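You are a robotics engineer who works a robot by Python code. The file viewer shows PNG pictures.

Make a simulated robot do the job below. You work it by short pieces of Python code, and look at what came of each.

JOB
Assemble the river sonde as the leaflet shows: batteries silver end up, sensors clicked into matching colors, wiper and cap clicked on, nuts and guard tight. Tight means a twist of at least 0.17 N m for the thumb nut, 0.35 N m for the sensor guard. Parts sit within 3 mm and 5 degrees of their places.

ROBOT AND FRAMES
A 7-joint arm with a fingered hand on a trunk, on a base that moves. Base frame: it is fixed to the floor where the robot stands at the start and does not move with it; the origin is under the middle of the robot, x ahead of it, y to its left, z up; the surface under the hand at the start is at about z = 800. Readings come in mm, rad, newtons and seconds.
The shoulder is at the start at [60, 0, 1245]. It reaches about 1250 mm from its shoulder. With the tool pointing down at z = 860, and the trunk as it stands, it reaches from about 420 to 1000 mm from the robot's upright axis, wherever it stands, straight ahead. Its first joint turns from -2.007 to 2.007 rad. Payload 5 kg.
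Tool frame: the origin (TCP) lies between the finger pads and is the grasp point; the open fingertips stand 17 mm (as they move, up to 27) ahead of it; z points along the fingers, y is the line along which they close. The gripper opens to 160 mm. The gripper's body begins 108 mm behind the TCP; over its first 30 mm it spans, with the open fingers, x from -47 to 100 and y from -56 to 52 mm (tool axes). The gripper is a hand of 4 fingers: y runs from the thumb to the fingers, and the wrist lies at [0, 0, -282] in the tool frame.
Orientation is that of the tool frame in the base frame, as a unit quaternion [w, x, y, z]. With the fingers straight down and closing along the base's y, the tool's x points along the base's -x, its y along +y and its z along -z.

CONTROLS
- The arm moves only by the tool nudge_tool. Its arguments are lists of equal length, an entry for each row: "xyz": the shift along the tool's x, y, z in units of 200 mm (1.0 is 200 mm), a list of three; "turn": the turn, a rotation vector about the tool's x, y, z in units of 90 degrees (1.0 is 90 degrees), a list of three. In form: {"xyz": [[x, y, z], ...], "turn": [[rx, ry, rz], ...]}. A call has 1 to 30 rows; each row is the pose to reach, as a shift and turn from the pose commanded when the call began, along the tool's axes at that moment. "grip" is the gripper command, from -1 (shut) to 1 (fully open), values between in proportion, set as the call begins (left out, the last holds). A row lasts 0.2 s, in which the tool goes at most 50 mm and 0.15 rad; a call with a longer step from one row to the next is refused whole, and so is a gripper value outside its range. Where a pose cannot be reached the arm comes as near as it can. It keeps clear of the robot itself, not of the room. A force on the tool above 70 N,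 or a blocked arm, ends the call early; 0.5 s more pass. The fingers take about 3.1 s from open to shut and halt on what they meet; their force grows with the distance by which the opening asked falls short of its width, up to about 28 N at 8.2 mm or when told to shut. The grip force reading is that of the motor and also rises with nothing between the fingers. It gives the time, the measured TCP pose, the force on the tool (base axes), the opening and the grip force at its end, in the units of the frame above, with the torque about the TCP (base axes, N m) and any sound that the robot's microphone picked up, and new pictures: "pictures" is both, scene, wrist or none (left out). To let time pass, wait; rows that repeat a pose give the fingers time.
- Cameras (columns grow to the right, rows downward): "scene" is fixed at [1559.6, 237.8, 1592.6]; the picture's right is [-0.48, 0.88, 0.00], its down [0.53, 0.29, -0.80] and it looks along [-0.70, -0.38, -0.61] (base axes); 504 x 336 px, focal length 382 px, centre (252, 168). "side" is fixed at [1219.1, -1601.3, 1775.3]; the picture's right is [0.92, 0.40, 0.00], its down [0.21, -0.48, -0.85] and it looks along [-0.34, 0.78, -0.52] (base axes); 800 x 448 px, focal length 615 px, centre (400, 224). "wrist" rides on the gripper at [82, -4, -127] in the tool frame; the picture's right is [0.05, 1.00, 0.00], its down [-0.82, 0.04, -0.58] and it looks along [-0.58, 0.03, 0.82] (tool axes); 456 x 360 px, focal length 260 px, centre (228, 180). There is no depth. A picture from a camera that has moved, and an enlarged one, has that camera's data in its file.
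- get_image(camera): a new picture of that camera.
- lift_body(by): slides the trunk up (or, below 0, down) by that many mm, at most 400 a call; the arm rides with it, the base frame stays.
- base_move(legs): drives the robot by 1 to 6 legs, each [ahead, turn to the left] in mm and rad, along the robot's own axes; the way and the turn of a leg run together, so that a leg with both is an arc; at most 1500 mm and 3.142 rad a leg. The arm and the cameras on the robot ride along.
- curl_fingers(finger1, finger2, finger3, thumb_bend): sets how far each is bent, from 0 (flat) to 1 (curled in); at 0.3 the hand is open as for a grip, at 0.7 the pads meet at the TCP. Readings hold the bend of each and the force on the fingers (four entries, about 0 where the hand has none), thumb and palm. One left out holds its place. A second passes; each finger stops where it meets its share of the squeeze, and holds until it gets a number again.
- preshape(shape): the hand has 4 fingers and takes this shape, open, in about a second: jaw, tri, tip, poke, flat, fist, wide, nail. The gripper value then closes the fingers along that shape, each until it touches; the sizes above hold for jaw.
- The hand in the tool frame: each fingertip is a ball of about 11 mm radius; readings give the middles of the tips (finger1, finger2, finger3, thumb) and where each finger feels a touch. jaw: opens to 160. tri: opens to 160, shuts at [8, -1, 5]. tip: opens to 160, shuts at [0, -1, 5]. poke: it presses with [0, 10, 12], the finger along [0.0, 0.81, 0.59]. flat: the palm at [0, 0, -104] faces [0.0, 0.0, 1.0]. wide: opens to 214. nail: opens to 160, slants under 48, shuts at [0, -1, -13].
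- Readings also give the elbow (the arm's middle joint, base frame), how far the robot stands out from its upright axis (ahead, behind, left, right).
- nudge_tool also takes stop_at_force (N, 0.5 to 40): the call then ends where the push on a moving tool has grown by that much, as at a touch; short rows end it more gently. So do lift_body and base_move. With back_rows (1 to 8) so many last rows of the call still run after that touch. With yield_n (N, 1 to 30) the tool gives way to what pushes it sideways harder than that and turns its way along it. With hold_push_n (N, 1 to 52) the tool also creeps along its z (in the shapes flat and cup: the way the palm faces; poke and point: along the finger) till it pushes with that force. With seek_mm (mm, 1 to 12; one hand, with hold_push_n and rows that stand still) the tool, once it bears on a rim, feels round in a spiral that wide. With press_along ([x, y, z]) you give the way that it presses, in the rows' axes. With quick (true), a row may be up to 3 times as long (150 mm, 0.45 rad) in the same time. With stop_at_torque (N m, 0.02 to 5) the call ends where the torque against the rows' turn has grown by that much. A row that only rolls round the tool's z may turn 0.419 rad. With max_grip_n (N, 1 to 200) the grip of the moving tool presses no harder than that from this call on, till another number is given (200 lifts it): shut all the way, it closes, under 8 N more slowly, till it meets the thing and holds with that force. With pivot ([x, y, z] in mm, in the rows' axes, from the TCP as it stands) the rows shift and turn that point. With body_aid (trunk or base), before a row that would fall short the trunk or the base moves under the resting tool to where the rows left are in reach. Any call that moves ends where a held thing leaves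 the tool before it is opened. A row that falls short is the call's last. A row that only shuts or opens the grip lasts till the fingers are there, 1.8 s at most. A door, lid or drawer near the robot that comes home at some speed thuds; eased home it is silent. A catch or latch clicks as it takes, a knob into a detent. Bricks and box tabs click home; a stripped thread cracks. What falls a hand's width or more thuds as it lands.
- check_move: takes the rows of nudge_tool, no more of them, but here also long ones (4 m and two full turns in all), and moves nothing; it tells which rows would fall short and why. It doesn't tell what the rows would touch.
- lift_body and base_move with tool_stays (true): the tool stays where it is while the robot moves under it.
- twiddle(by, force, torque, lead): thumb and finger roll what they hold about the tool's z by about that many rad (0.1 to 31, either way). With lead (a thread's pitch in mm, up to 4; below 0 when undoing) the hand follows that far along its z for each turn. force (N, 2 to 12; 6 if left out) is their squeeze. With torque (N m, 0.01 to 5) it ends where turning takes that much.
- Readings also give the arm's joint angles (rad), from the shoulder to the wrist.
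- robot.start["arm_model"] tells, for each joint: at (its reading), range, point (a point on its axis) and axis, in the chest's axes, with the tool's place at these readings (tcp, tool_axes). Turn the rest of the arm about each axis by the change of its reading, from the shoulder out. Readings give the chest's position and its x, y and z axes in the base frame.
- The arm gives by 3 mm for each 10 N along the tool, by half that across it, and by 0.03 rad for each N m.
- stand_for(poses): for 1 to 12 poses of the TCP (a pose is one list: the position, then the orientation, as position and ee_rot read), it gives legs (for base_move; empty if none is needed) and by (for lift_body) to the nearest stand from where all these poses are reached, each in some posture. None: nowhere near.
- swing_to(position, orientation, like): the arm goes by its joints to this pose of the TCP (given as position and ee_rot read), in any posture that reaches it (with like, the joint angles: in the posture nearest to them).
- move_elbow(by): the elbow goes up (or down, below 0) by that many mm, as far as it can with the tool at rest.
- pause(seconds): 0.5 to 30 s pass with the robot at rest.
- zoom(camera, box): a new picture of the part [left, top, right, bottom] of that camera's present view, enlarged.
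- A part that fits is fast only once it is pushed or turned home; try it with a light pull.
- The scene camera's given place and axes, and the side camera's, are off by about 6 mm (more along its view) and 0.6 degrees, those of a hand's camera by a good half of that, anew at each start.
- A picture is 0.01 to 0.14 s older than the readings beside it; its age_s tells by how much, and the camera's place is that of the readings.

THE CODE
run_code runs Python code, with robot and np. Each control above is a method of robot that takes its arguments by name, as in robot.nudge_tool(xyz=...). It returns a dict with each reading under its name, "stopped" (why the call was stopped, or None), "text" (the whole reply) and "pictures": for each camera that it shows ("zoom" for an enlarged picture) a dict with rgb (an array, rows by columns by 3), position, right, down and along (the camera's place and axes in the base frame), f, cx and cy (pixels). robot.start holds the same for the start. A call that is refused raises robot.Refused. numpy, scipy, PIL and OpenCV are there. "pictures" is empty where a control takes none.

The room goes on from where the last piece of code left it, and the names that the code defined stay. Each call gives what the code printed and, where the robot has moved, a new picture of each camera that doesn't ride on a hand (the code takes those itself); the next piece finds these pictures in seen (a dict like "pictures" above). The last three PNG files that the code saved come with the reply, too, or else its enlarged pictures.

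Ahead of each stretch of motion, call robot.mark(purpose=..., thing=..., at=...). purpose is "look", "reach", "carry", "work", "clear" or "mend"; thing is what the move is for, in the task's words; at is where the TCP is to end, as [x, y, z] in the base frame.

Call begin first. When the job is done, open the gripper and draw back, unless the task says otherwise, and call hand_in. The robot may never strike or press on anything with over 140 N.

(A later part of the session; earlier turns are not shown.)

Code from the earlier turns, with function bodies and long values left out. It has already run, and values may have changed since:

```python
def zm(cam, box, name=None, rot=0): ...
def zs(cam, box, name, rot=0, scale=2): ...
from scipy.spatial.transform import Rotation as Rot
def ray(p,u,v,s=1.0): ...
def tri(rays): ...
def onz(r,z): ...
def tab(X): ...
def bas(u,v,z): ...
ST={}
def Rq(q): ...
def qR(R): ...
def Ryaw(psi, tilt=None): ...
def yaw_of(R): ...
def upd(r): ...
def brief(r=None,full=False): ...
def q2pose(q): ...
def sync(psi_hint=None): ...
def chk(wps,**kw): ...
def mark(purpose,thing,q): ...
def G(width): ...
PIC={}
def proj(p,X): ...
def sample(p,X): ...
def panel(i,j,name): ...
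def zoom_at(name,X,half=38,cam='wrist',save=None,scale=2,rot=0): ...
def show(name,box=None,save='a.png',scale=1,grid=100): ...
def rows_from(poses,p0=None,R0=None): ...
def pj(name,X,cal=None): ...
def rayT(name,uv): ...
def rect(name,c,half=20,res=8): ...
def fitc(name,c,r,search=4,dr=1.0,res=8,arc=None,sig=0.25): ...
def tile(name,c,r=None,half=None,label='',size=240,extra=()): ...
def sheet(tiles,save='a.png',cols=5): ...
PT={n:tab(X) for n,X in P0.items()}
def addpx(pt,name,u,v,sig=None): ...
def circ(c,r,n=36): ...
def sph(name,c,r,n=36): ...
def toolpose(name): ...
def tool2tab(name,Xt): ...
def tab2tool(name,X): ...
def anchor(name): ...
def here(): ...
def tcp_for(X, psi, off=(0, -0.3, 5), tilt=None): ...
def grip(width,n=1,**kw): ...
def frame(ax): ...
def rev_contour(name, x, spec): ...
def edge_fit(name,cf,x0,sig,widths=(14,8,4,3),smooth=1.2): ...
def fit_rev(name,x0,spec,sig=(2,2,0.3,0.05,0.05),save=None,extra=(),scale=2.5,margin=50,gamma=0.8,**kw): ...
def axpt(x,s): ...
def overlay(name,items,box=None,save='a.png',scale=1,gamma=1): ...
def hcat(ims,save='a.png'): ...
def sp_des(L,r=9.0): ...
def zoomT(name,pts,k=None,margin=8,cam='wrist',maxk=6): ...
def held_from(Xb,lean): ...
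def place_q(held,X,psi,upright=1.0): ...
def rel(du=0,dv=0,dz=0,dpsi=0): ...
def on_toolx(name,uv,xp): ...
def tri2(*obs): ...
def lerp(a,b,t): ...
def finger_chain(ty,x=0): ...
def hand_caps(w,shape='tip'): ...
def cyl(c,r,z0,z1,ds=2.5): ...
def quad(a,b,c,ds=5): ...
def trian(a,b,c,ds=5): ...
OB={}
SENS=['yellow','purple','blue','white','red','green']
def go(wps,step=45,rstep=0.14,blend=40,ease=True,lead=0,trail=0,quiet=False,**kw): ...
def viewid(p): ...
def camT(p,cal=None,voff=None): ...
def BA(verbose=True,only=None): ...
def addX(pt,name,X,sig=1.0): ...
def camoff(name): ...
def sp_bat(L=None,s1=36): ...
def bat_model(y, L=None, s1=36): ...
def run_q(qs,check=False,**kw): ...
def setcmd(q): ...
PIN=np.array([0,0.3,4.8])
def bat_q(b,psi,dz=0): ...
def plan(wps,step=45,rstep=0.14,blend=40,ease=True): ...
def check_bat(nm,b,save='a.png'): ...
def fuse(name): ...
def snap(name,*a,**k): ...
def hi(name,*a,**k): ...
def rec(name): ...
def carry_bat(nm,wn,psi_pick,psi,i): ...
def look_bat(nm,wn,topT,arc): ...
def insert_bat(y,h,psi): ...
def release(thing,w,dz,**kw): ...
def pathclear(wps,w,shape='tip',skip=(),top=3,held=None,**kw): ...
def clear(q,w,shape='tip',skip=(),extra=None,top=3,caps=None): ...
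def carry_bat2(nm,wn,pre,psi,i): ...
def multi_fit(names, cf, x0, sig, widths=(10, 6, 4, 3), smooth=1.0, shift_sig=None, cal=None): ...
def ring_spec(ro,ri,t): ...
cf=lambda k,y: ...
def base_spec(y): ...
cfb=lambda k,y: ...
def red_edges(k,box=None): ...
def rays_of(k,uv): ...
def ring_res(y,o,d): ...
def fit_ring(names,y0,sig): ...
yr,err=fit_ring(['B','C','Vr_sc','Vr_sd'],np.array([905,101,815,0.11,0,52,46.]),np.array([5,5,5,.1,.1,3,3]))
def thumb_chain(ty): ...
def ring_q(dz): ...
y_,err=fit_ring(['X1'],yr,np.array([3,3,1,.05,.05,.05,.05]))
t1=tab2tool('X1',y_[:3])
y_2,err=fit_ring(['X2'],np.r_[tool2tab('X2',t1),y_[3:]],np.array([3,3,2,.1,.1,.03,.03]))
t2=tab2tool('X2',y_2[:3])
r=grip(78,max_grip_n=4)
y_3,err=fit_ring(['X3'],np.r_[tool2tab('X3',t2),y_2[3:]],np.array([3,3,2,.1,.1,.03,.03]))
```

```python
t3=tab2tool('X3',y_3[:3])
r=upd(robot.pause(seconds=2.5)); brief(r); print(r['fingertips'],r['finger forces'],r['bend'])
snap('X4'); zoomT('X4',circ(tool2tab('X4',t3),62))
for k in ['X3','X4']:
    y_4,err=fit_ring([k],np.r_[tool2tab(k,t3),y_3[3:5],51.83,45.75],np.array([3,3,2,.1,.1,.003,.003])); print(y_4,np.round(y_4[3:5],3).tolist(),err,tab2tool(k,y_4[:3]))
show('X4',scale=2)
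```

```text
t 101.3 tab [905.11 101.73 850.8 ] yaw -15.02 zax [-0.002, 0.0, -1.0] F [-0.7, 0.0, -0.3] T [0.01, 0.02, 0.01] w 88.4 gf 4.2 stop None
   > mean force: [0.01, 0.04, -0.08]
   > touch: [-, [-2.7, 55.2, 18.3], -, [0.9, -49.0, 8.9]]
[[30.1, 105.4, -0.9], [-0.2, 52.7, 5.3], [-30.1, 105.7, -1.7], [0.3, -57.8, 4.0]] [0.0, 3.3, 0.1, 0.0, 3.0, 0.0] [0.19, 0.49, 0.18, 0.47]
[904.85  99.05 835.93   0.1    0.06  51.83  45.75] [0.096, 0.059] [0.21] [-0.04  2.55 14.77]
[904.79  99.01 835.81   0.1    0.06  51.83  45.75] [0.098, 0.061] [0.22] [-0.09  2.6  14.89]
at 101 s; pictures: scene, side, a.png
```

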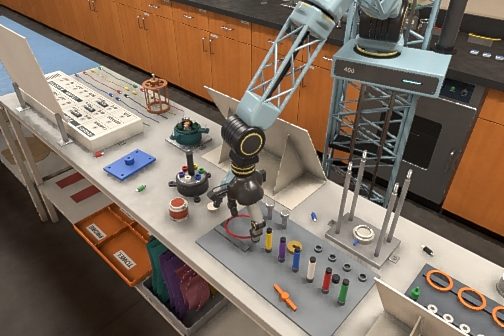

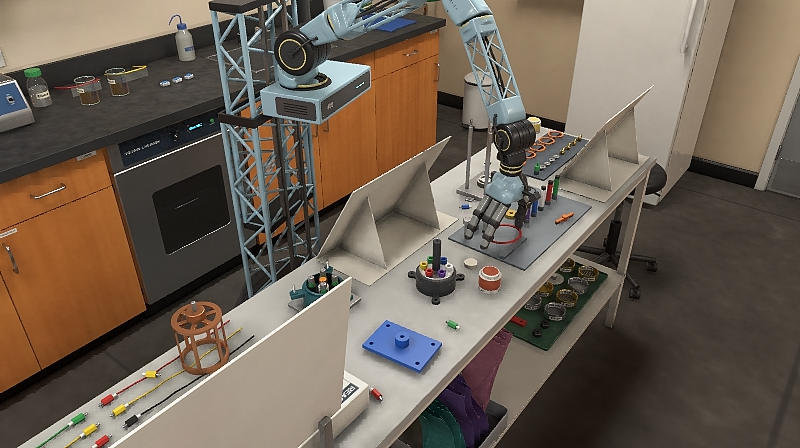

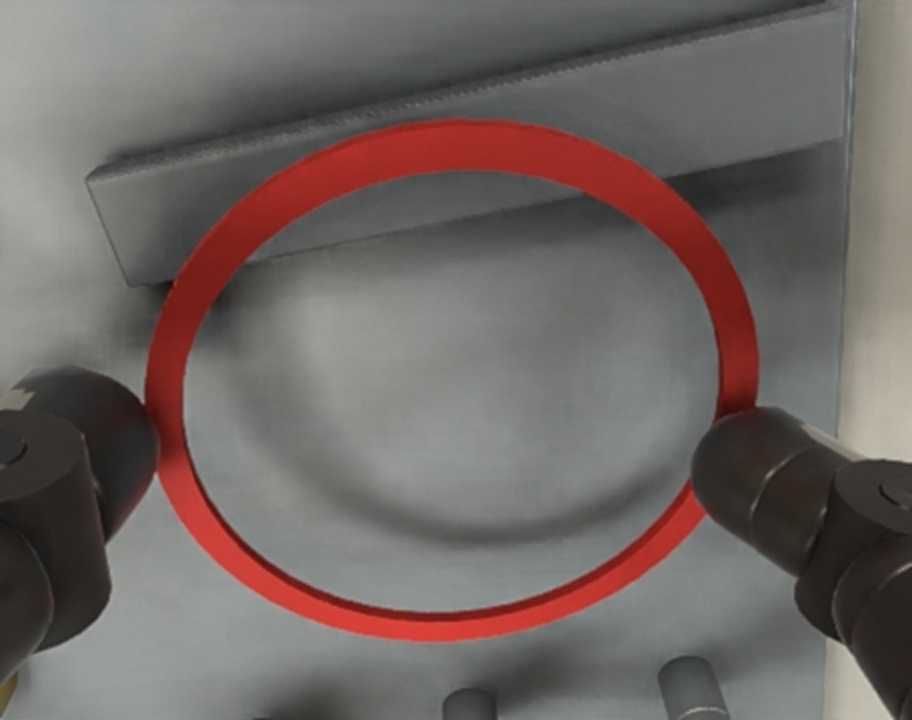

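```python
heldR=held_from(y_4[:3],y_4[3:5]); print(heldR)
SC3=np.array([694.3,-407.1,0])
OB['base']=np.vstack([circ([*SC3[:2],z],r_,120) for z,r_ in [(863.4,41.5),(863.4,44),(861,45.5),(854,52),(845,52)]])
def ringpl(z): return place_q(heldR,SC3+[0,0,z],0)
hov=ringpl(876.5); tl_=hov[4]; print(hov)
c0=tab(ST['cp'])
wps=[(c0[0],c0[1],930,-15,tl_*0.3),(900,-20,1000,-10,tl_),(885,-200,1010,-5,tl_),(810,-405,985,0,tl_),(hov[0],hov[1],hov[2]+50,0,tl_),hov]
bl=[30,60,80,60,30]
HR=[(p_,p_+[0,0,0.1],3) for p_ in circ([0,2.6,17],49,24)]
pc=pathclear(wps,92,blend=bl,top=7,skip=['tray','rail','base'],held=HR); print(pc)
print(clear(ringpl(859),112,top=5))
```

```text
(array([-0.17,  2.1 , 14.59]), array([ 0.08, -0.08,  0.99]))
(np.float64(695.6035826362846), np.float64(-403.7850738273059), np.float64(890.8011697187278), 0, array([-4.8 , -4.48,  0.  ]))
[(10.3, 'bFL', 'held', [696.0, -404.0, 896.0, 0.0]), (10.4, 'wFL', 'held', [696.0, -404.0, 891.0, 0.0]), (10.6, 'bNL', 'held', [696.0, -404.0, 896.0, 0.0]), (10.9, 'bNR', 'held', [696.0, -404.0, 891.0, 0.0]), (11.5, 'bFR', 'held', [696.0, -404.0, 896.0, 0.0]), (11.9, 's_yellow', 't1', [906.0, 101.0, 857.0, -15.0]), (28.9, 'nut1', 'o', [906.0, 101.0, 857.0, -15.0])]
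[(6.9, 'studR', 'o'), (9.1, 'base', 't0'), (20.6, 'studL', 't0'), (29.0, 'wFR', 'f0'), (29.3, 'bFR', 'f0')]
at 101 s; pictures: none, as the robot has not moved
```

```python
t4=tab2tool('X4',y_4[:3]); n4=toolpose('X4')[1].T@np.array([y_4[3],y_4[4],-1])
mark('carry','O-ring',ringpl(859))
r=go(wps,blend=bl,step=[25,35,38,38,32,20]); print(r['finger forces'])
def look_ring(nm):
    snap(nm); rec(nm); c=tool2tab(nm,t4); a=toolpose(nm)[1]@n4; a=a/-a[2]
    zoomT(nm,np.vstack([circ(c,56),circ(SC3+[0,0,854],54)]))
    y,err=fit_ring([nm],np.r_[c,a[:2],51.83,45.75],np.array([3,3,1,.1,.1,.003,.003])); print(y[:3],np.round(y[3:5],3).tolist(),err,'tool',tab2tool(nm,y[:3]))
    b,e=edge_fit(nm,lambda x:rev_contour(nm,x,[('c',0,41.33,-100,100),('c',0,43.92,-100,100),('c',9.33,51.85,-60,60)]),[*SC3[:2],863.4,0,0],[2,2,.05,1e-4,1e-4],widths=(5,4,3)); print('base',b[:3],e)
    overlay(nm,[rev_contour(nm,y,[('c',0,y[5],0,354),('c',0,y[6],0,354)])[0],circ(b[:3],41.33,60),circ(b[:3],43.92,60)],scale=2.4,gamma=0.8)
    return y,b[:3]
y5,b5=look_ring('Y1')
```

```text
t 106.6 tab [ 694.15 -402.97  891.6 ] yaw -0.62 zax [-0.078, -0.086, -0.993] F [-0.5, 0.6, -0.1] T [0.02, 0.0, -0.02] w 88.3 gf 4.0 stop None
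   > touch: [-, [-2.5, 54.4, 18.1], -, [0.0, -49.0, 9.8]]
   > joints allow a turn about the tool's z of: [2.967, -4.712]
[0.0, 3.0, 0.1, 0.1, 2.8, 0.0]
Y1 cmd [ 695.6  -403.79  890.8 ] read-cmd [-1.45  0.81  0.8 ] cam-cmd [-0.08  0.16  0.45] yaw err -0.53 zax [-0.0793, -0.0849, -0.9932]
[ 694.58 -407.46  878.58] [0.025, -0.013] [0.19] tool [ 0.52  2.9  12.93]
base [ 694.5  -407.46  863.4 ] 0.5058363936781696
at 107 s; pictures: scene, side, a.png
```

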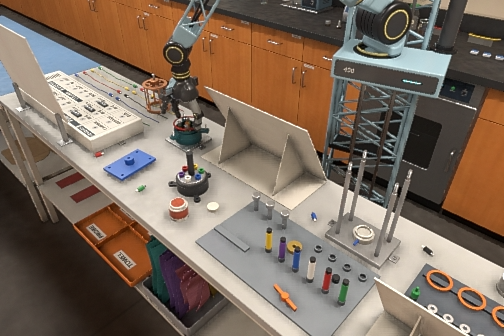

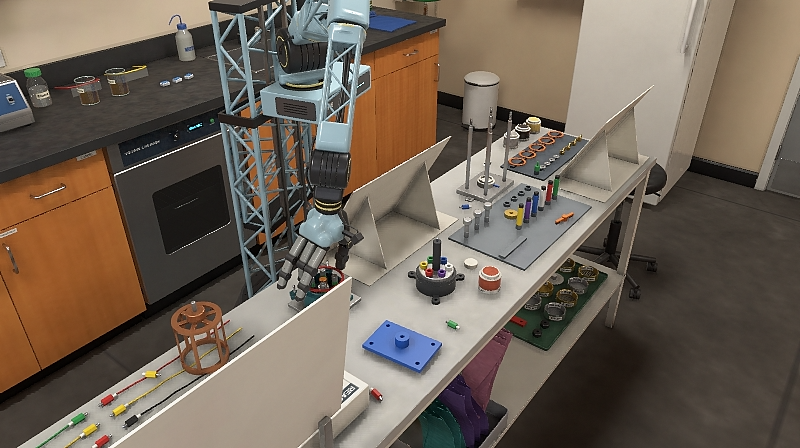

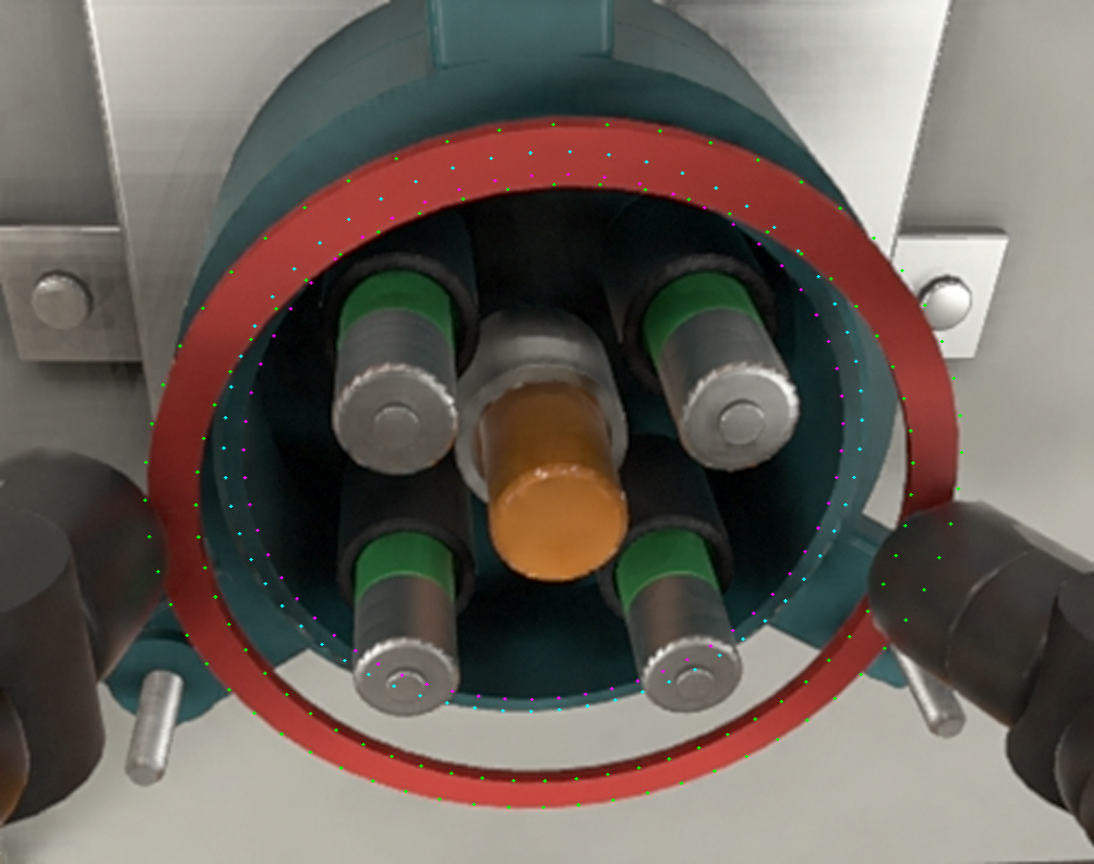

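```python
r=go([rel(0.3,0,-20)],step=3.5,ease=False,stop_at_force=1.5); print(r['finger forces'],tab(ST['cp']))
y6,b6=look_ring('Y2')
zoomT('Y_sc',circ([694,-407,860],75),cam='scene'); show('Y_sc',save='b.png',scale=2.4)
```

```text
t 108.7 tab [ 694.78 -404.15  872.8 ] yaw -0.62 zax [-0.078, -0.086, -0.993] F [0.2, 0.8, 0.7] T [-0.02, 0.04, 0.01] w 88.2 gf 4.6 stop stopped in row 6: the force on the tool changed by as much as was asked; the commanded pose now lies on the row's line, as far along as the tool got
   > touch: [-, [-2.1, 51.7, 16.9], -, [0.8, -49.8, 10.2]]
   > joints allow a turn about the tool's z of: [2.967, -4.712]
   > stopped in row 6: the force on the tool changed by as much as was asked; the commanded pose now lies on the row's line, as far along as the tool got
[0.0, 3.7, 0.0, 0.1, 3.1, 0.1] [ 695.87 -403.79  872.84]
Y2 cmd [ 695.87 -403.79  872.84] read-cmd [-1.1  -0.36 -0.04] cam-cmd [ 1.16  0.02 -0.4 ] yaw err -0.58 zax [-0.0779, -0.0868, -0.9932]
[ 695.51 -407.46  858.38] [0.045, -0.006] [0.21] tool [ 0.76  2.3  14.56]
base [ 694.49 -407.16  863.41] 0.23229986272131772
at 109 s; pictures: scene, side, a.png, b.png
```

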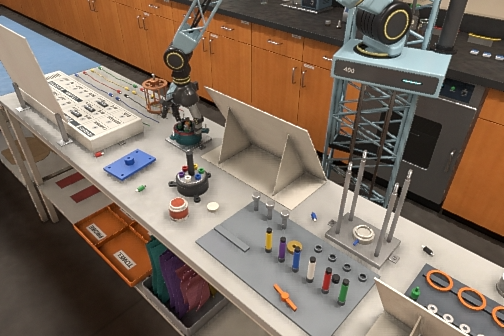

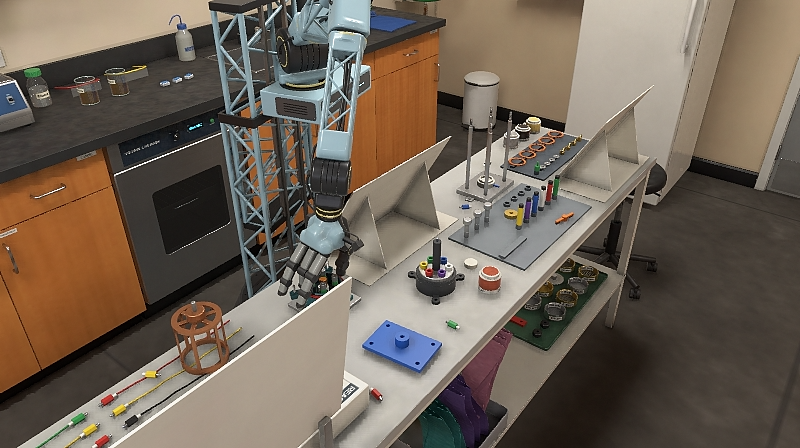

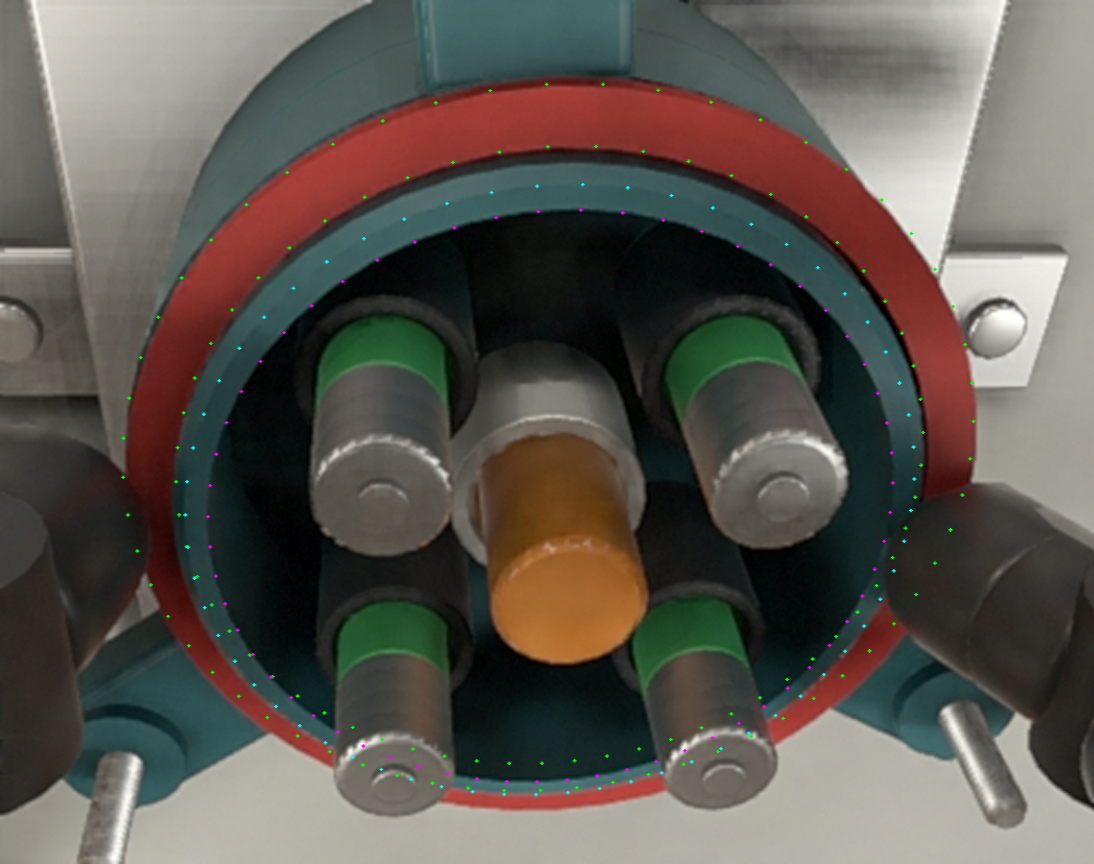

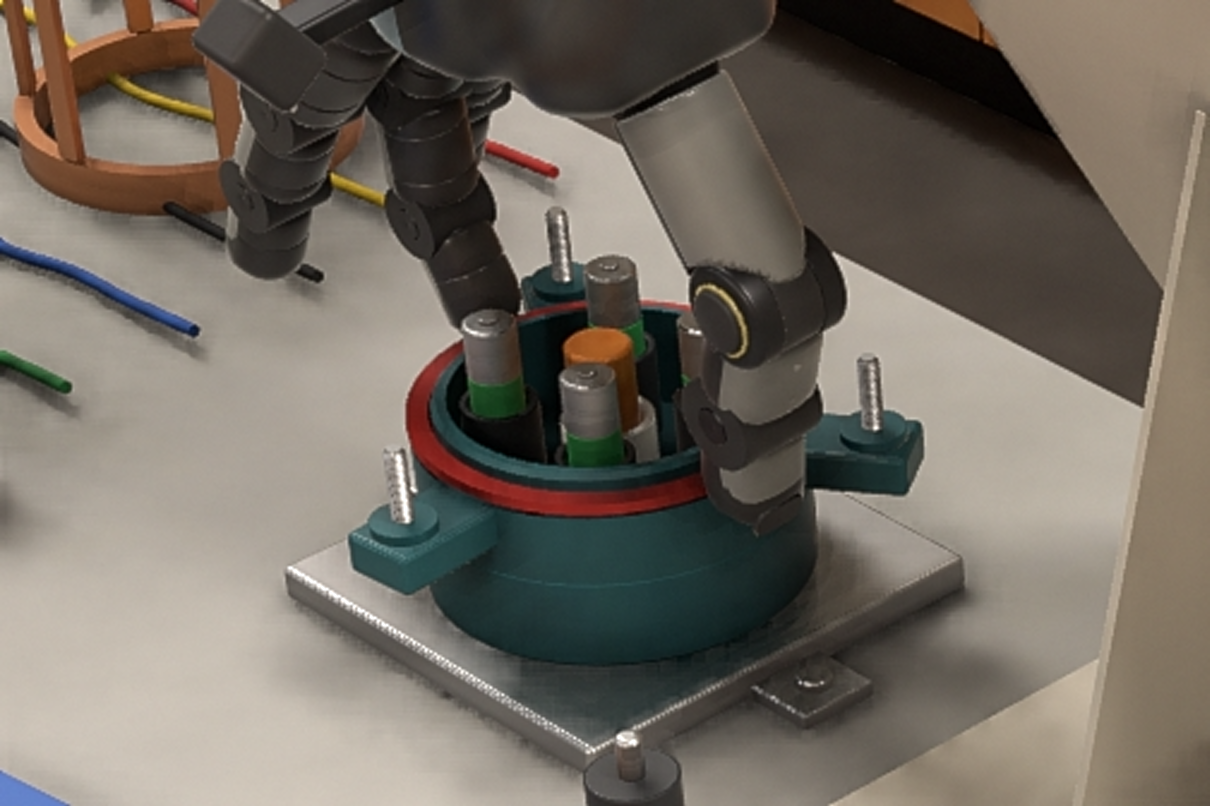

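```python
t_=rel(dz=55); mark('clear','O-ring',t_)
go([rel(dz=20),(*t_[:4],np.zeros(3))],lead=1,grip=G(116),step=25)
zoomT('Z1',circ([694,-407,857],58)); rec('Z1')
y7,err=fit_ring(['Z1'],np.r_[694.4,-407.2,857,0,0,51.83,45.75],np.array([3,3,3,.1,.1,.003,.003])); print(y7,np.round(y7[3:5],3).tolist(),err)
zoomT('Z_sc',circ([694,-407,860],75),cam='scene')
hcat([overlay('Z1',[],save=None,scale=2),overlay('Z_sc',[],save=None,scale=2)],'a.png')
zoomT('Hd_sc',np.vstack([circ([866,-174,801],85),[[866,-174,950]]]),cam='scene',margin=2); zoomT('Hd_sd',np.vstack([circ([866,-174,801],85),[[866,-174,950]]]),cam='side',margin=2)
show('Hd_sc',save='b.png',scale=2.5); show('Hd_sd',[150,0,650,448],save='c.png',scale=2)
```

```text
t 111.4 tab [ 694.94 -405.14  927.3 ] yaw 0.18 zax [-0.003, -0.006, -1.0] F [-0.1, -0.9, -0.5] T [-0.04, 0.0, -0.01] w 115.0 gf 0.0 stop None
   > joints allow a turn about the tool's z of: [2.967, -4.712]
Z1 cmd [ 695.87 -403.79  927.84] read-cmd [-0.94 -1.36 -0.54] cam-cmd [ 1.07 -0.68 -1.17] yaw err 0.15 zax [-0.0041, -0.007, -1.0]
[ 694.9  -407.74  857.06   -0.01   -0.     51.83   45.75] [-0.008, -0.003] [0.24]
at 111 s; pictures: scene, side, a.png, b.png, c.png
```

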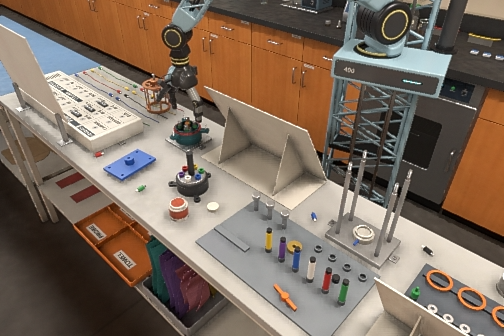

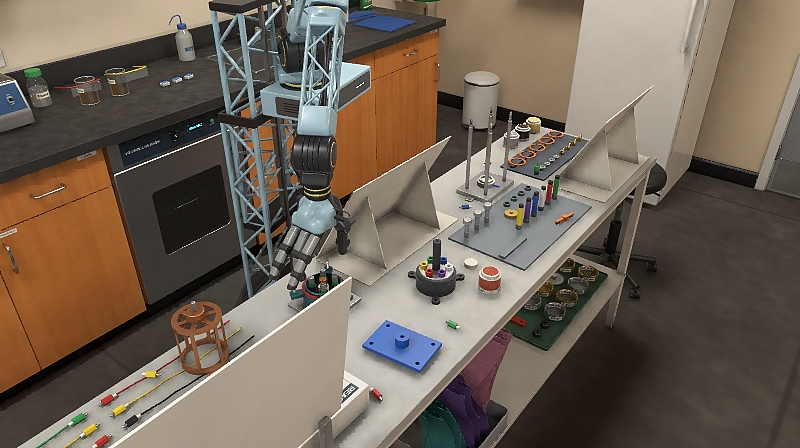

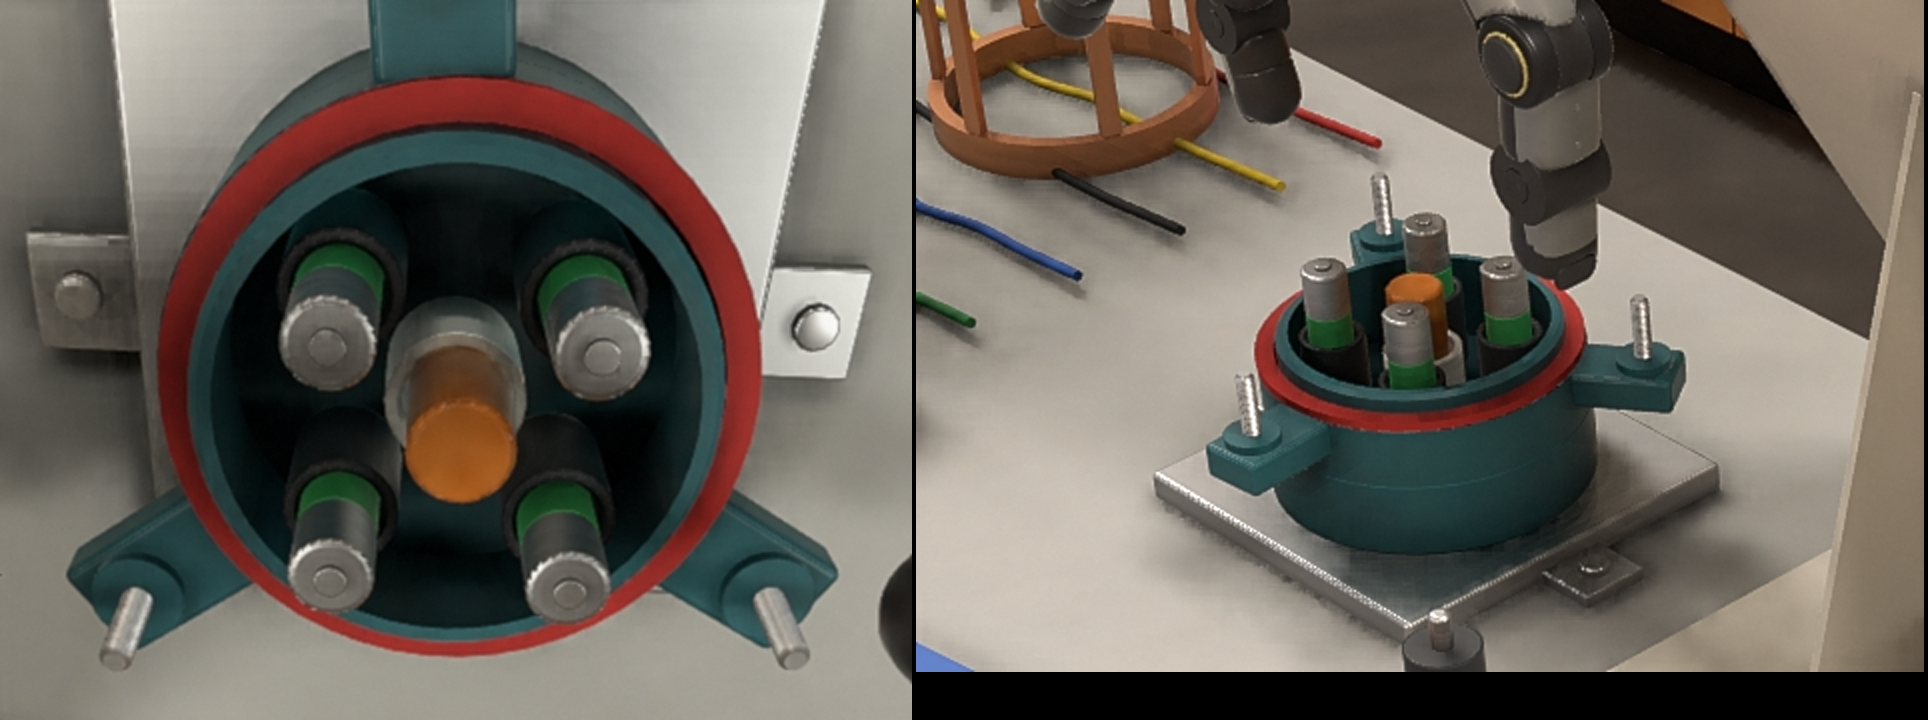

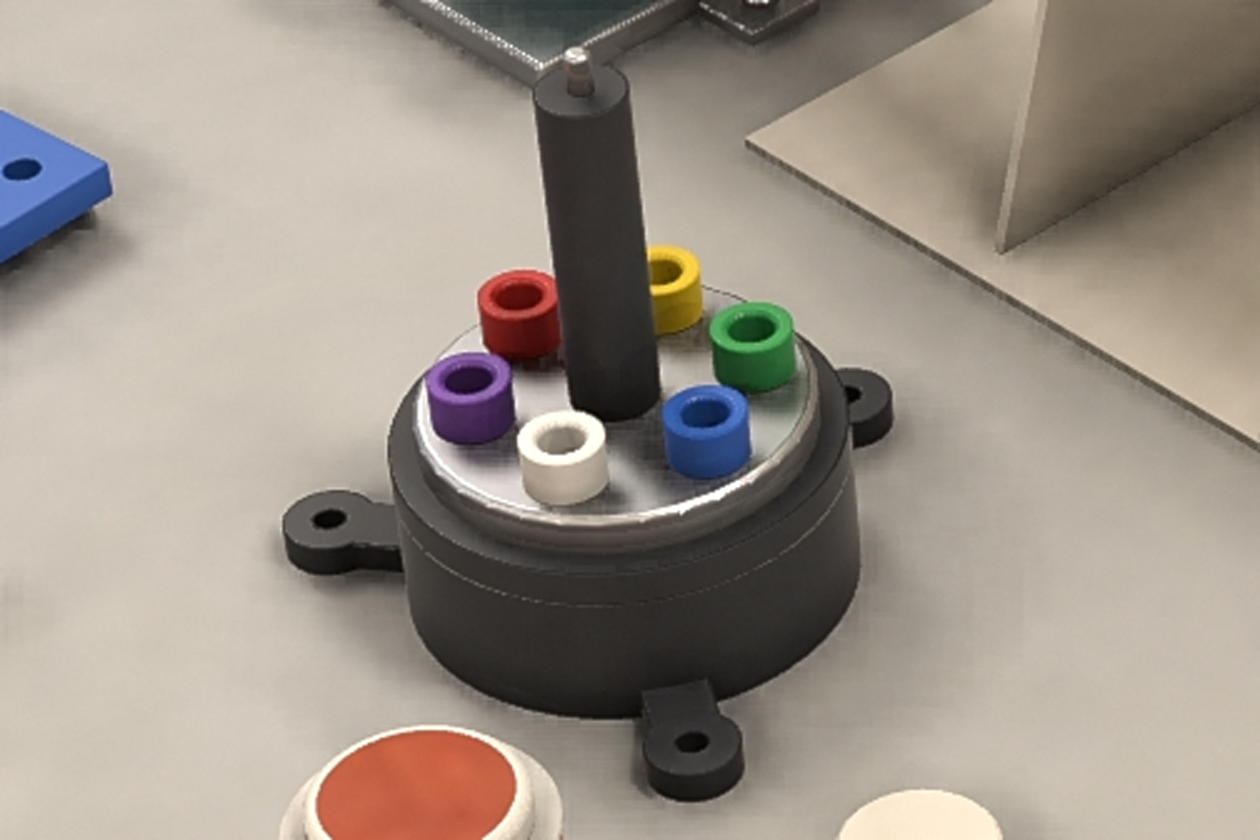

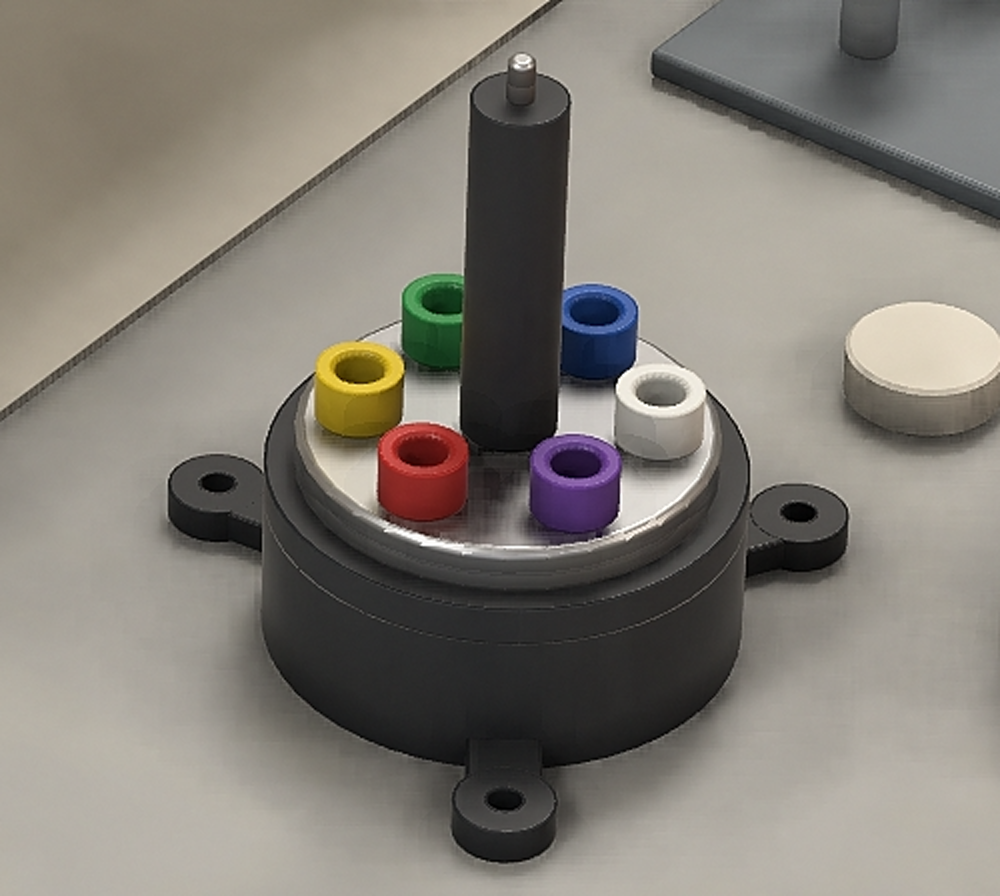

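```python
for n,(x_,y_) in {'studL':(117,657),'studR':(795,657),'boltL':(79,295),'boltR':(816,326)}.items(): addpx(n,'Z1',x_/2,y_/2,1.2)
for n,(x_,y_) in {'studR':(1380,177),'studL':(1639,299),'studB':(1245,378)}.items(): addpx(n,'Z_sc',(x_-916)/2,y_/2,1.2)
for n,(x_,y_) in {'pin':(576,53),'post':(580,88),'p_red':(518,294),'p_purple':(468,378),'p_white':(561,436),'p_blue':(705,410),'p_green':(751,327),'p_yellow':(661,269),'lugA':(329,518),'lugB':(691,742),'lugC':(848,393)}.items(): addpx(n,'Hd_sc',x_/2.5,y_/2.5,0.8)
for n,(x_,y_) in {'pin':(522,60),'post':(520,98),'p_red':(423,450),'p_purple':(576,462),'p_white':(660,391),'p_blue':(593,310),'p_green':(444,299),'p_yellow':(359,368),'lugC':(216,482),'lugA':(505,799),'lugB':(798,511)}.items(): addpx(n,'Hd_sd',x_/2+150,y_/2,0.8)
HN=['pin','post','lugA','lugB','lugC']+['p_'+c for c in SENS]
BA(only=HN+['studB','studL','studR','wellC'])
hc=np.mean([PT['p_'+c] for c in SENS],0); print('ports centre',hc)
for n in HN: d=PT[n]-hc; print(n,'r %.2f ang %.2f dz %.2f'%(np.hypot(*d[:2]),np.degrees(np.arctan2(d[1],d[0]))%360,d[2]))
for n in ['studB','studL','studR']: d=PT[n]-PT['wellC']; print(n,'r %.2f ang %.2f'%(np.hypot(*d[:2]),np.degrees(np.arctan2(d[1],d[0]))%360))
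psi=185.5
def head_q(dz): return (*tcp_for([hc[0],hc[1],922+dz],psi,PIN),psi)
wps=[(740,-410,1010,5),(850,-380,1030,50),(900,-250,1030,130),head_q(75),head_q(0)]
bl=[40,60,60,30]
print(pathclear(wps,40,blend=bl,top=5,skip=['head']))
```

```text
wrist [-1.18  0.87  1.78 -0.15 -0.1  -0.06] +- [0.92 1.83 2.39 0.14 0.14 0.09]
scene [ 0.74 -5.09 -5.35  0.79  0.25 -0.4 ] +- [2.88 3.34 2.72 0.14 0.13 0.13]
side [-2.9   3.38  1.55 -0.05  0.08  0.17] +- [3.51 4.51 2.74 0.16 0.12 0.11]
pin [ 866.62 -173.61  943.69] {'sc_head': 1.1, 'sd_head': 0.2, 'B': 2.6, 'Hd_sc': 0.3, 'Hd_sd': 0.2}
p_red [ 866.69 -205.4   862.66] {'sc_head': 1.0, 'sd_head': 0.2, 'B': 1.7, 'Hd_sc': 0.3, 'Hd_sd': 0.1}
p_purple [ 894.1  -188.75  862.46] {'sc_head': 1.2, 'sd_head': 0.3, 'Hd_sc': 0.3, 'Hd_sd': 0.1}
p_white [ 893.47 -156.97  862.74] {'sc_head': 0.5, 'sd_head': 0.2, 'B': 1.4, 'Hd_sc': 0.5, 'Hd_sd': 0.4}
p_blue [ 865.42 -141.15  862.84] {'sc_head': 0.5, 'sd_head': 2.1, 'B': 2.2, 'Hd_sc': 0.6, 'Hd_sd': 0.6}
p_green [ 837.57 -157.88  862.63] {'sc_head': 0.9, 'sd_head': 2.3, 'B': 1.8, 'Hd_sc': 0.7, 'Hd_sd': 0.3}
p_yellow [ 838.15 -189.54  862.42] {'sc_head': 0.6, 'sd_head': 0.3, 'B': 1.2, 'Hd_sc': 0.8, 'Hd_sd': 0.4}
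lugA [ 908.44 -231.49  806.89] {'sc_head': 0.4, 'sd_head': 0.3, 'Hd_sc': 0.3, 'Hd_sd': 0.1}
lugB [ 900.83 -110.27  807.19] {'sc_head': 0.2, 'sd_head': 0.4, 'B': 1.0, 'C': 1.7, 'Hd_sc': 0.4, 'Hd_sd': 0.5}
lugC [ 793.68 -180.51  807.21] {'sc_head': 1.1, 'sd_head': 0.7, 'Hd_sc': 0.5, 'Hd_sd': 0.2}
studR [ 658.79 -469.97  876.67] {'sc_base': 0.8, 'sd_guard': 0.2, 'S0': 1.3, 'Z1': 0.3, 'Z_sc': 0.3}
studL [ 652.8  -348.36  876.94] {'sc_base': 0.5, 'sd_guard': 0.3, 'S0': 0.5, 'Z1': 0.2, 'Z_sc': 0.9}
wellC [ 694.12 -406.95  853.89] {'sc_base': 0.6, 'sd_guard': 0.2, 'S0': 0.2, 'E2': 0.2, 'F1': 0.5}
studB [ 766.22 -400.09  875.77] {'S0': 0.2, 'E': 0.5, 'sc_base': 0.8, 'Z_sc': 0.3}
post [ 866.39 -173.69  934.31] {'Hd_sc': 0.2, 'Hd_sd': 0.1}
ports centre [ 865.9  -173.28  862.62]
pin r 0.80 ang 335.67 dz 81.06
post r 0.64 ang 320.62 dz 71.69
lugA r 72.10 ang 306.16 dz -55.74
lugB r 72.05 ang 61.00 dz -55.43
lugC r 72.58 ang 185.72 dz -55.42
p_yellow r 32.16 ang 210.37 dz -0.20
p_purple r 32.17 ang 331.26 dz -0.16
p_blue r 32.14 ang 90.86 dz 0.22
p_white r 32.04 ang 30.61 dz 0.11
p_red r 32.13 ang 271.40 dz 0.03
p_green r 32.25 ang 151.48 dz 0.00
studB r 72.43 ang 5.44
studL r 71.70 ang 125.19
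studR r 72.25 ang 240.72
[(35.8, 'bFR', 'f0', [699.0, -404.0, 934.0, 0.0]), (37.1, 'bFL', 't0', [699.0, -404.0, 934.0, 0.0]), (38.6, 'bNR', 'f0', [699.0, -404.0, 934.0, 0.0]), (39.9, 'bNL', 't0', [699.0, -404.0, 934.0, 0.0]), (51.8, 'leaf', 't2', [710.0, -406.0, 955.0, 2.0])]
at 111 s; pictures: none, as the robot has not moved
```

```python
hc=(hc+np.r_[PT['post'][:2],hc[2]])/2
wps=[(740,-410,1010,5),(850,-380,1030,50),(890,-250,1030,130),head_q(70),head_q(0)]
chk(wps,blend=bl)
mark('reach','sensor head',head_q(0))
go(wps,blend=bl,step=[40,45,45,40,22],rstep=0.145,grip=G(36))
hi('AA',3); rec('AA'); show('AA',scale=0.8); print(ST['r']['fingertips'])
```

```text
every row is in reach
fingertips at the last pose, as now bent (base frame): [[783.0, -264.0, 941.0], [803.0, -325.0, 920.0], [842.0, -275.0, 941.0], [780.0, -461.0, 921.0]]
t 117.2 tab [ 865.25 -174.92  925.7 ] yaw 185.36 zax [-0.004, -0.001, -1.0] F [0.0, -0.2, -0.7] T [-0.02, 0.01, -0.01] w 34.4 gf 0.1 stop None
   > joints allow a turn about the tool's z of: [5.76, -1.745]
AA cmd [ 866.18 -173.78  926.8 ] read-cmd [-0.92 -1.13 -1.1 ] cam-cmd [-1.06  1.03 -0.92] yaw err -0.22 zax [-0.0062, -0.0012, -1.0]
[[29.9, 123.0, -12.7], [0.7, 27.6, 6.5], [-30.2, 124.1, -15.0], [-0.3, -31.2, 5.0]]
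at 117 s; pictures: scene, side, a.png
```

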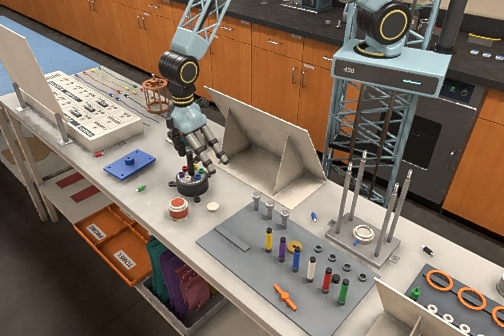

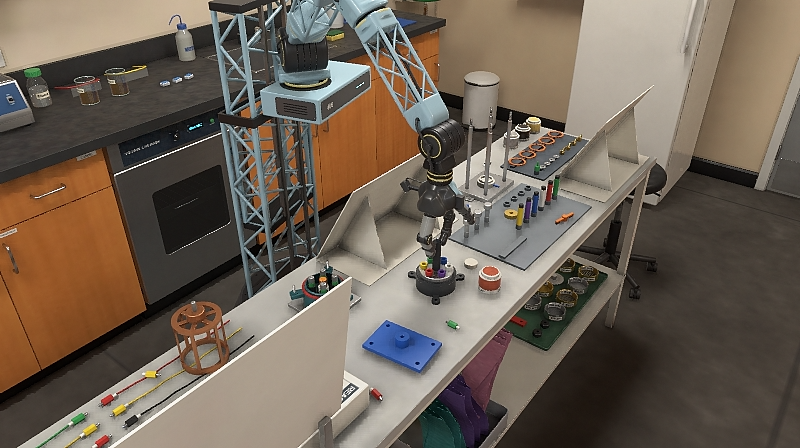

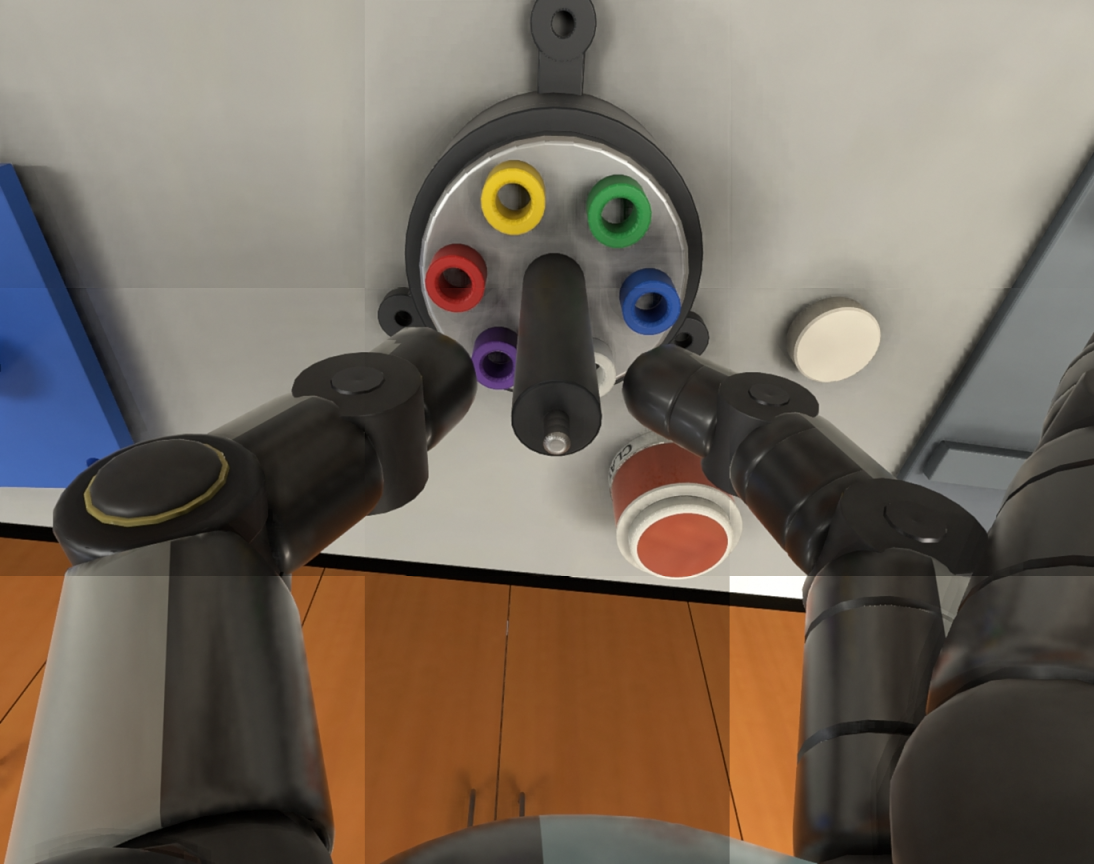

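```python
PANG={'yellow':30,'red':90,'purple':150,'white':210,'blue':270,'green':330}
def pol(r,a,z): return np.array([r*np.cos(np.radians(a)),r*np.sin(np.radians(a)),z])
def headR(x): return Rot.from_rotvec([x[3],x[4],0])*Rot.from_rotvec([0,0,np.radians(x[5])])
def arcs(name,x,items):
    # items: (centre in object frame, r, a0, a1) with angles relative to the camera's direction
    R=headR(x); o,M=camT(PIC[name]); oc=R.inv().apply(o-np.array(x[:3])); P=[];Tn=[]
    for c,r,a0,a1 in items:
        ac=np.arctan2(oc[1]-c[1],oc[0]-c[0]) if np.hypot(oc[1]-c[1],oc[0]-c[0])>20 else 0
        a=ac+np.radians(np.linspace(a0,a1,int(max(8,min(40,abs(a1-a0)*r/120+8)))))
        P.append(c+r*np.c_[np.cos(a),np.sin(a),0*a]); Tn.append(np.c_[-np.sin(a),np.cos(a),0*a])
    return np.array(x[:3])+R.apply(np.vstack(P)),R.apply(np.vstack(Tn))
HM=dict(rp=9.5,zp=61.5,rl=10,rh=3.0,zl=6,rpost=10,zpost=133.2,rb=52,zb=42)
def head_items(m,ports=('yellow','green','red','blue'),lugs=(5,)):
    it=[(pol(32,PANG[c],m['zp']),m['rp'],95,265) for c in ports]+[(pol(32,PANG[c],m['zp']-12),m['rp'],-60,60) for c in ports[:2]]
    for a in lugs: it+=[(pol(72,a,m['zl']),m['rh'],0,340)]
    it+=[(pol(72,5,m['zl']),m['rl'],50,130),(pol(72,5,m['zl']),m['rl'],230,310)]
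    it+=[(pol(0,0,m['zpost']),m['rpost'],100,260),(pol(0,0,m['zb']),m['rb'],-100,100)]
    return it
zoomT('AA1',np.vstack([circ([*hc[:2],807],72),[[783,-181,807],[880,-174,944]]]),margin=2)
keys=list(HM)
def cfm(k,y): return arcs(k,y[:6],head_items(dict(zip(keys,y[6:])),lugs=(5,125,240)))
y,sh,err=multi_fit(['AA1'],cfm,[*hc[:2],801.1,0,0,180.9]+[HM[k] for k in keys],[2,2,.3,1e-4,1e-4,1, .5,.3,.5,.5,.3,.5,1,.5,3],widths=(8,6,4,3,2)); print(y[:6],dict(zip(keys,np.round(y[6:],2).tolist())),err)
overlay('AA1',[cfm('AA1',y)[0]],scale=2.6,gamma=0.7);
print(tab2tool('AA1',[y[0],y[1],922]))
```

```text
Traceback (most recent call last):
  File "code61", line 23, in <module>
    y,sh,err=multi_fit(['AA1'],cfm,[*hc[:2],801.1,0,0,180.9]+[HM[k] for k in keys],[2,2,.3,1e-4,1e-4,1, .5,.3,.5,.5,.3,.5,1,.5,3],widths=(8,6,4,3,2)); print(y[:6],dict(zip(keys,np.round(y[6:],2).tolist())),err)
             ~~~~~~~~~^^^^^^^^^^^^^^^^^^^^^^^^^^^^^^^^^^^^^^^^^^^^^^^^^^^^^^^^^^^^^^^^^^^^^^^^^^^^^^^^^^^^^^^^^^^^^^^^^^^^^^^^^^^^^^^^^^^^^^^^^^^^^^^
  File "code45", line 24, in multi_fit
    x=least_squares(f,x,x_scale=np.maximum(np.r_[sig,ss],1e-3)).x
      ~~~~~~~~~~~~~^^^^^^^^^^^^^^^^^^^^^^^^^^^^^^^^^^^^^^^^^^^^
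  File "code45", line 21, in f
    t_,nrm,wt=tg[k]; r=((pj(k,cf(k,y[:n])[0])+y[n+2*i:n+2*i+2]-t_)*nrm).sum(1)*wt
                         ~~~~~~~~~~~~~~~~~~~~~~~~~~~~~~~~~~~~~^~~
ValueError: operands could not be broadcast together with shapes (263,2) (255,2)
at 117 s; pictures: 304_zoom.png
```

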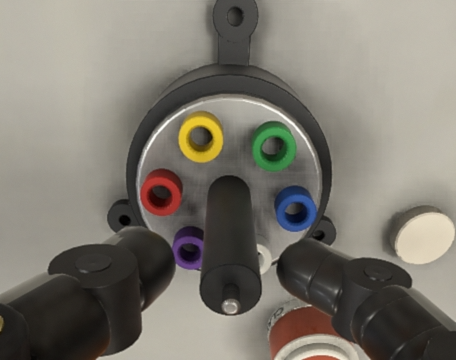

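```python
def arcs(name,x,items):
    R=headR(x); o,M=camT(PIC[name]); oc=R.inv().apply(o-np.array(x[:3])); P=[];Tn=[]
    for c,r,a0,a1 in items:
        ac=np.arctan2(oc[1]-c[1],oc[0]-c[0]) if np.hypot(c[0],c[1])<60 else np.arctan2(c[1],c[0])
        a=ac+np.radians(np.linspace(a0,a1,int(abs(a1-a0)/10)+2))
        P.append(c+r*np.c_[np.cos(a),np.sin(a),0*a]); Tn.append(np.c_[-np.sin(a),np.cos(a),0*a])
    return np.array(x[:3])+R.apply(np.vstack(P)),R.apply(np.vstack(Tn))
def head_zooms(pre,x):
    R=headR(x); o=np.array(x[:3]); f=lambda p_:o+R.apply(p_)
    zoomT(pre+'a',f(np.vstack([circ(pol(72,5,6),12),circ(pol(32,30,61),11),circ(pol(32,330,61),11)])),k=4)
    zoomT(pre+'b',f(np.vstack([circ(pol(72,125,6),10),circ(pol(32,90,61),11),circ(pol(0,0,133),10)])),k=4)
    zoomT(pre+'c',f(np.vstack([circ(pol(72,240,6),10),circ(pol(32,270,61),11),circ(pol(0,0,133),10)])),k=4)
    return [pre+s for s in 'abc']
x0=[*hc[:2],801.1,0,0,180.9]
nms=head_zooms('AA',x0)
y,sh,err=multi_fit(nms,cfm,x0+[HM[k] for k in keys],[2,2,.3,1e-4,1e-4,1, .5,.3,.5,.5,.3,.5,1,.5,3],widths=(12,8,5,3,2)); print(y[:6],dict(zip(keys,np.round(y[6:],2).tolist())),err)
hcat([overlay(k,[cfm(k,y)[0]],scale=1.45,gamma=0.7,save=None) for k in nms])
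print(tab2tool('AA1',[y[0],y[1],922]))
```

```text
[ 866.17 -173.07  801.4    -0.      0.    180.86] {'rp': 9.47, 'zp': 61.78, 'rl': 10.86, 'rh': 3.67, 'zl': 6.04, 'rpost': 10.35, 'zpost': 133.16, 'rb': 52.04, 'zb': 39.91} {'AAa': 0.3, 'AAb': 0.32, 'AAc': 0.35}
[-0.74  0.68  4.12]
at 117 s; pictures: a.png
```

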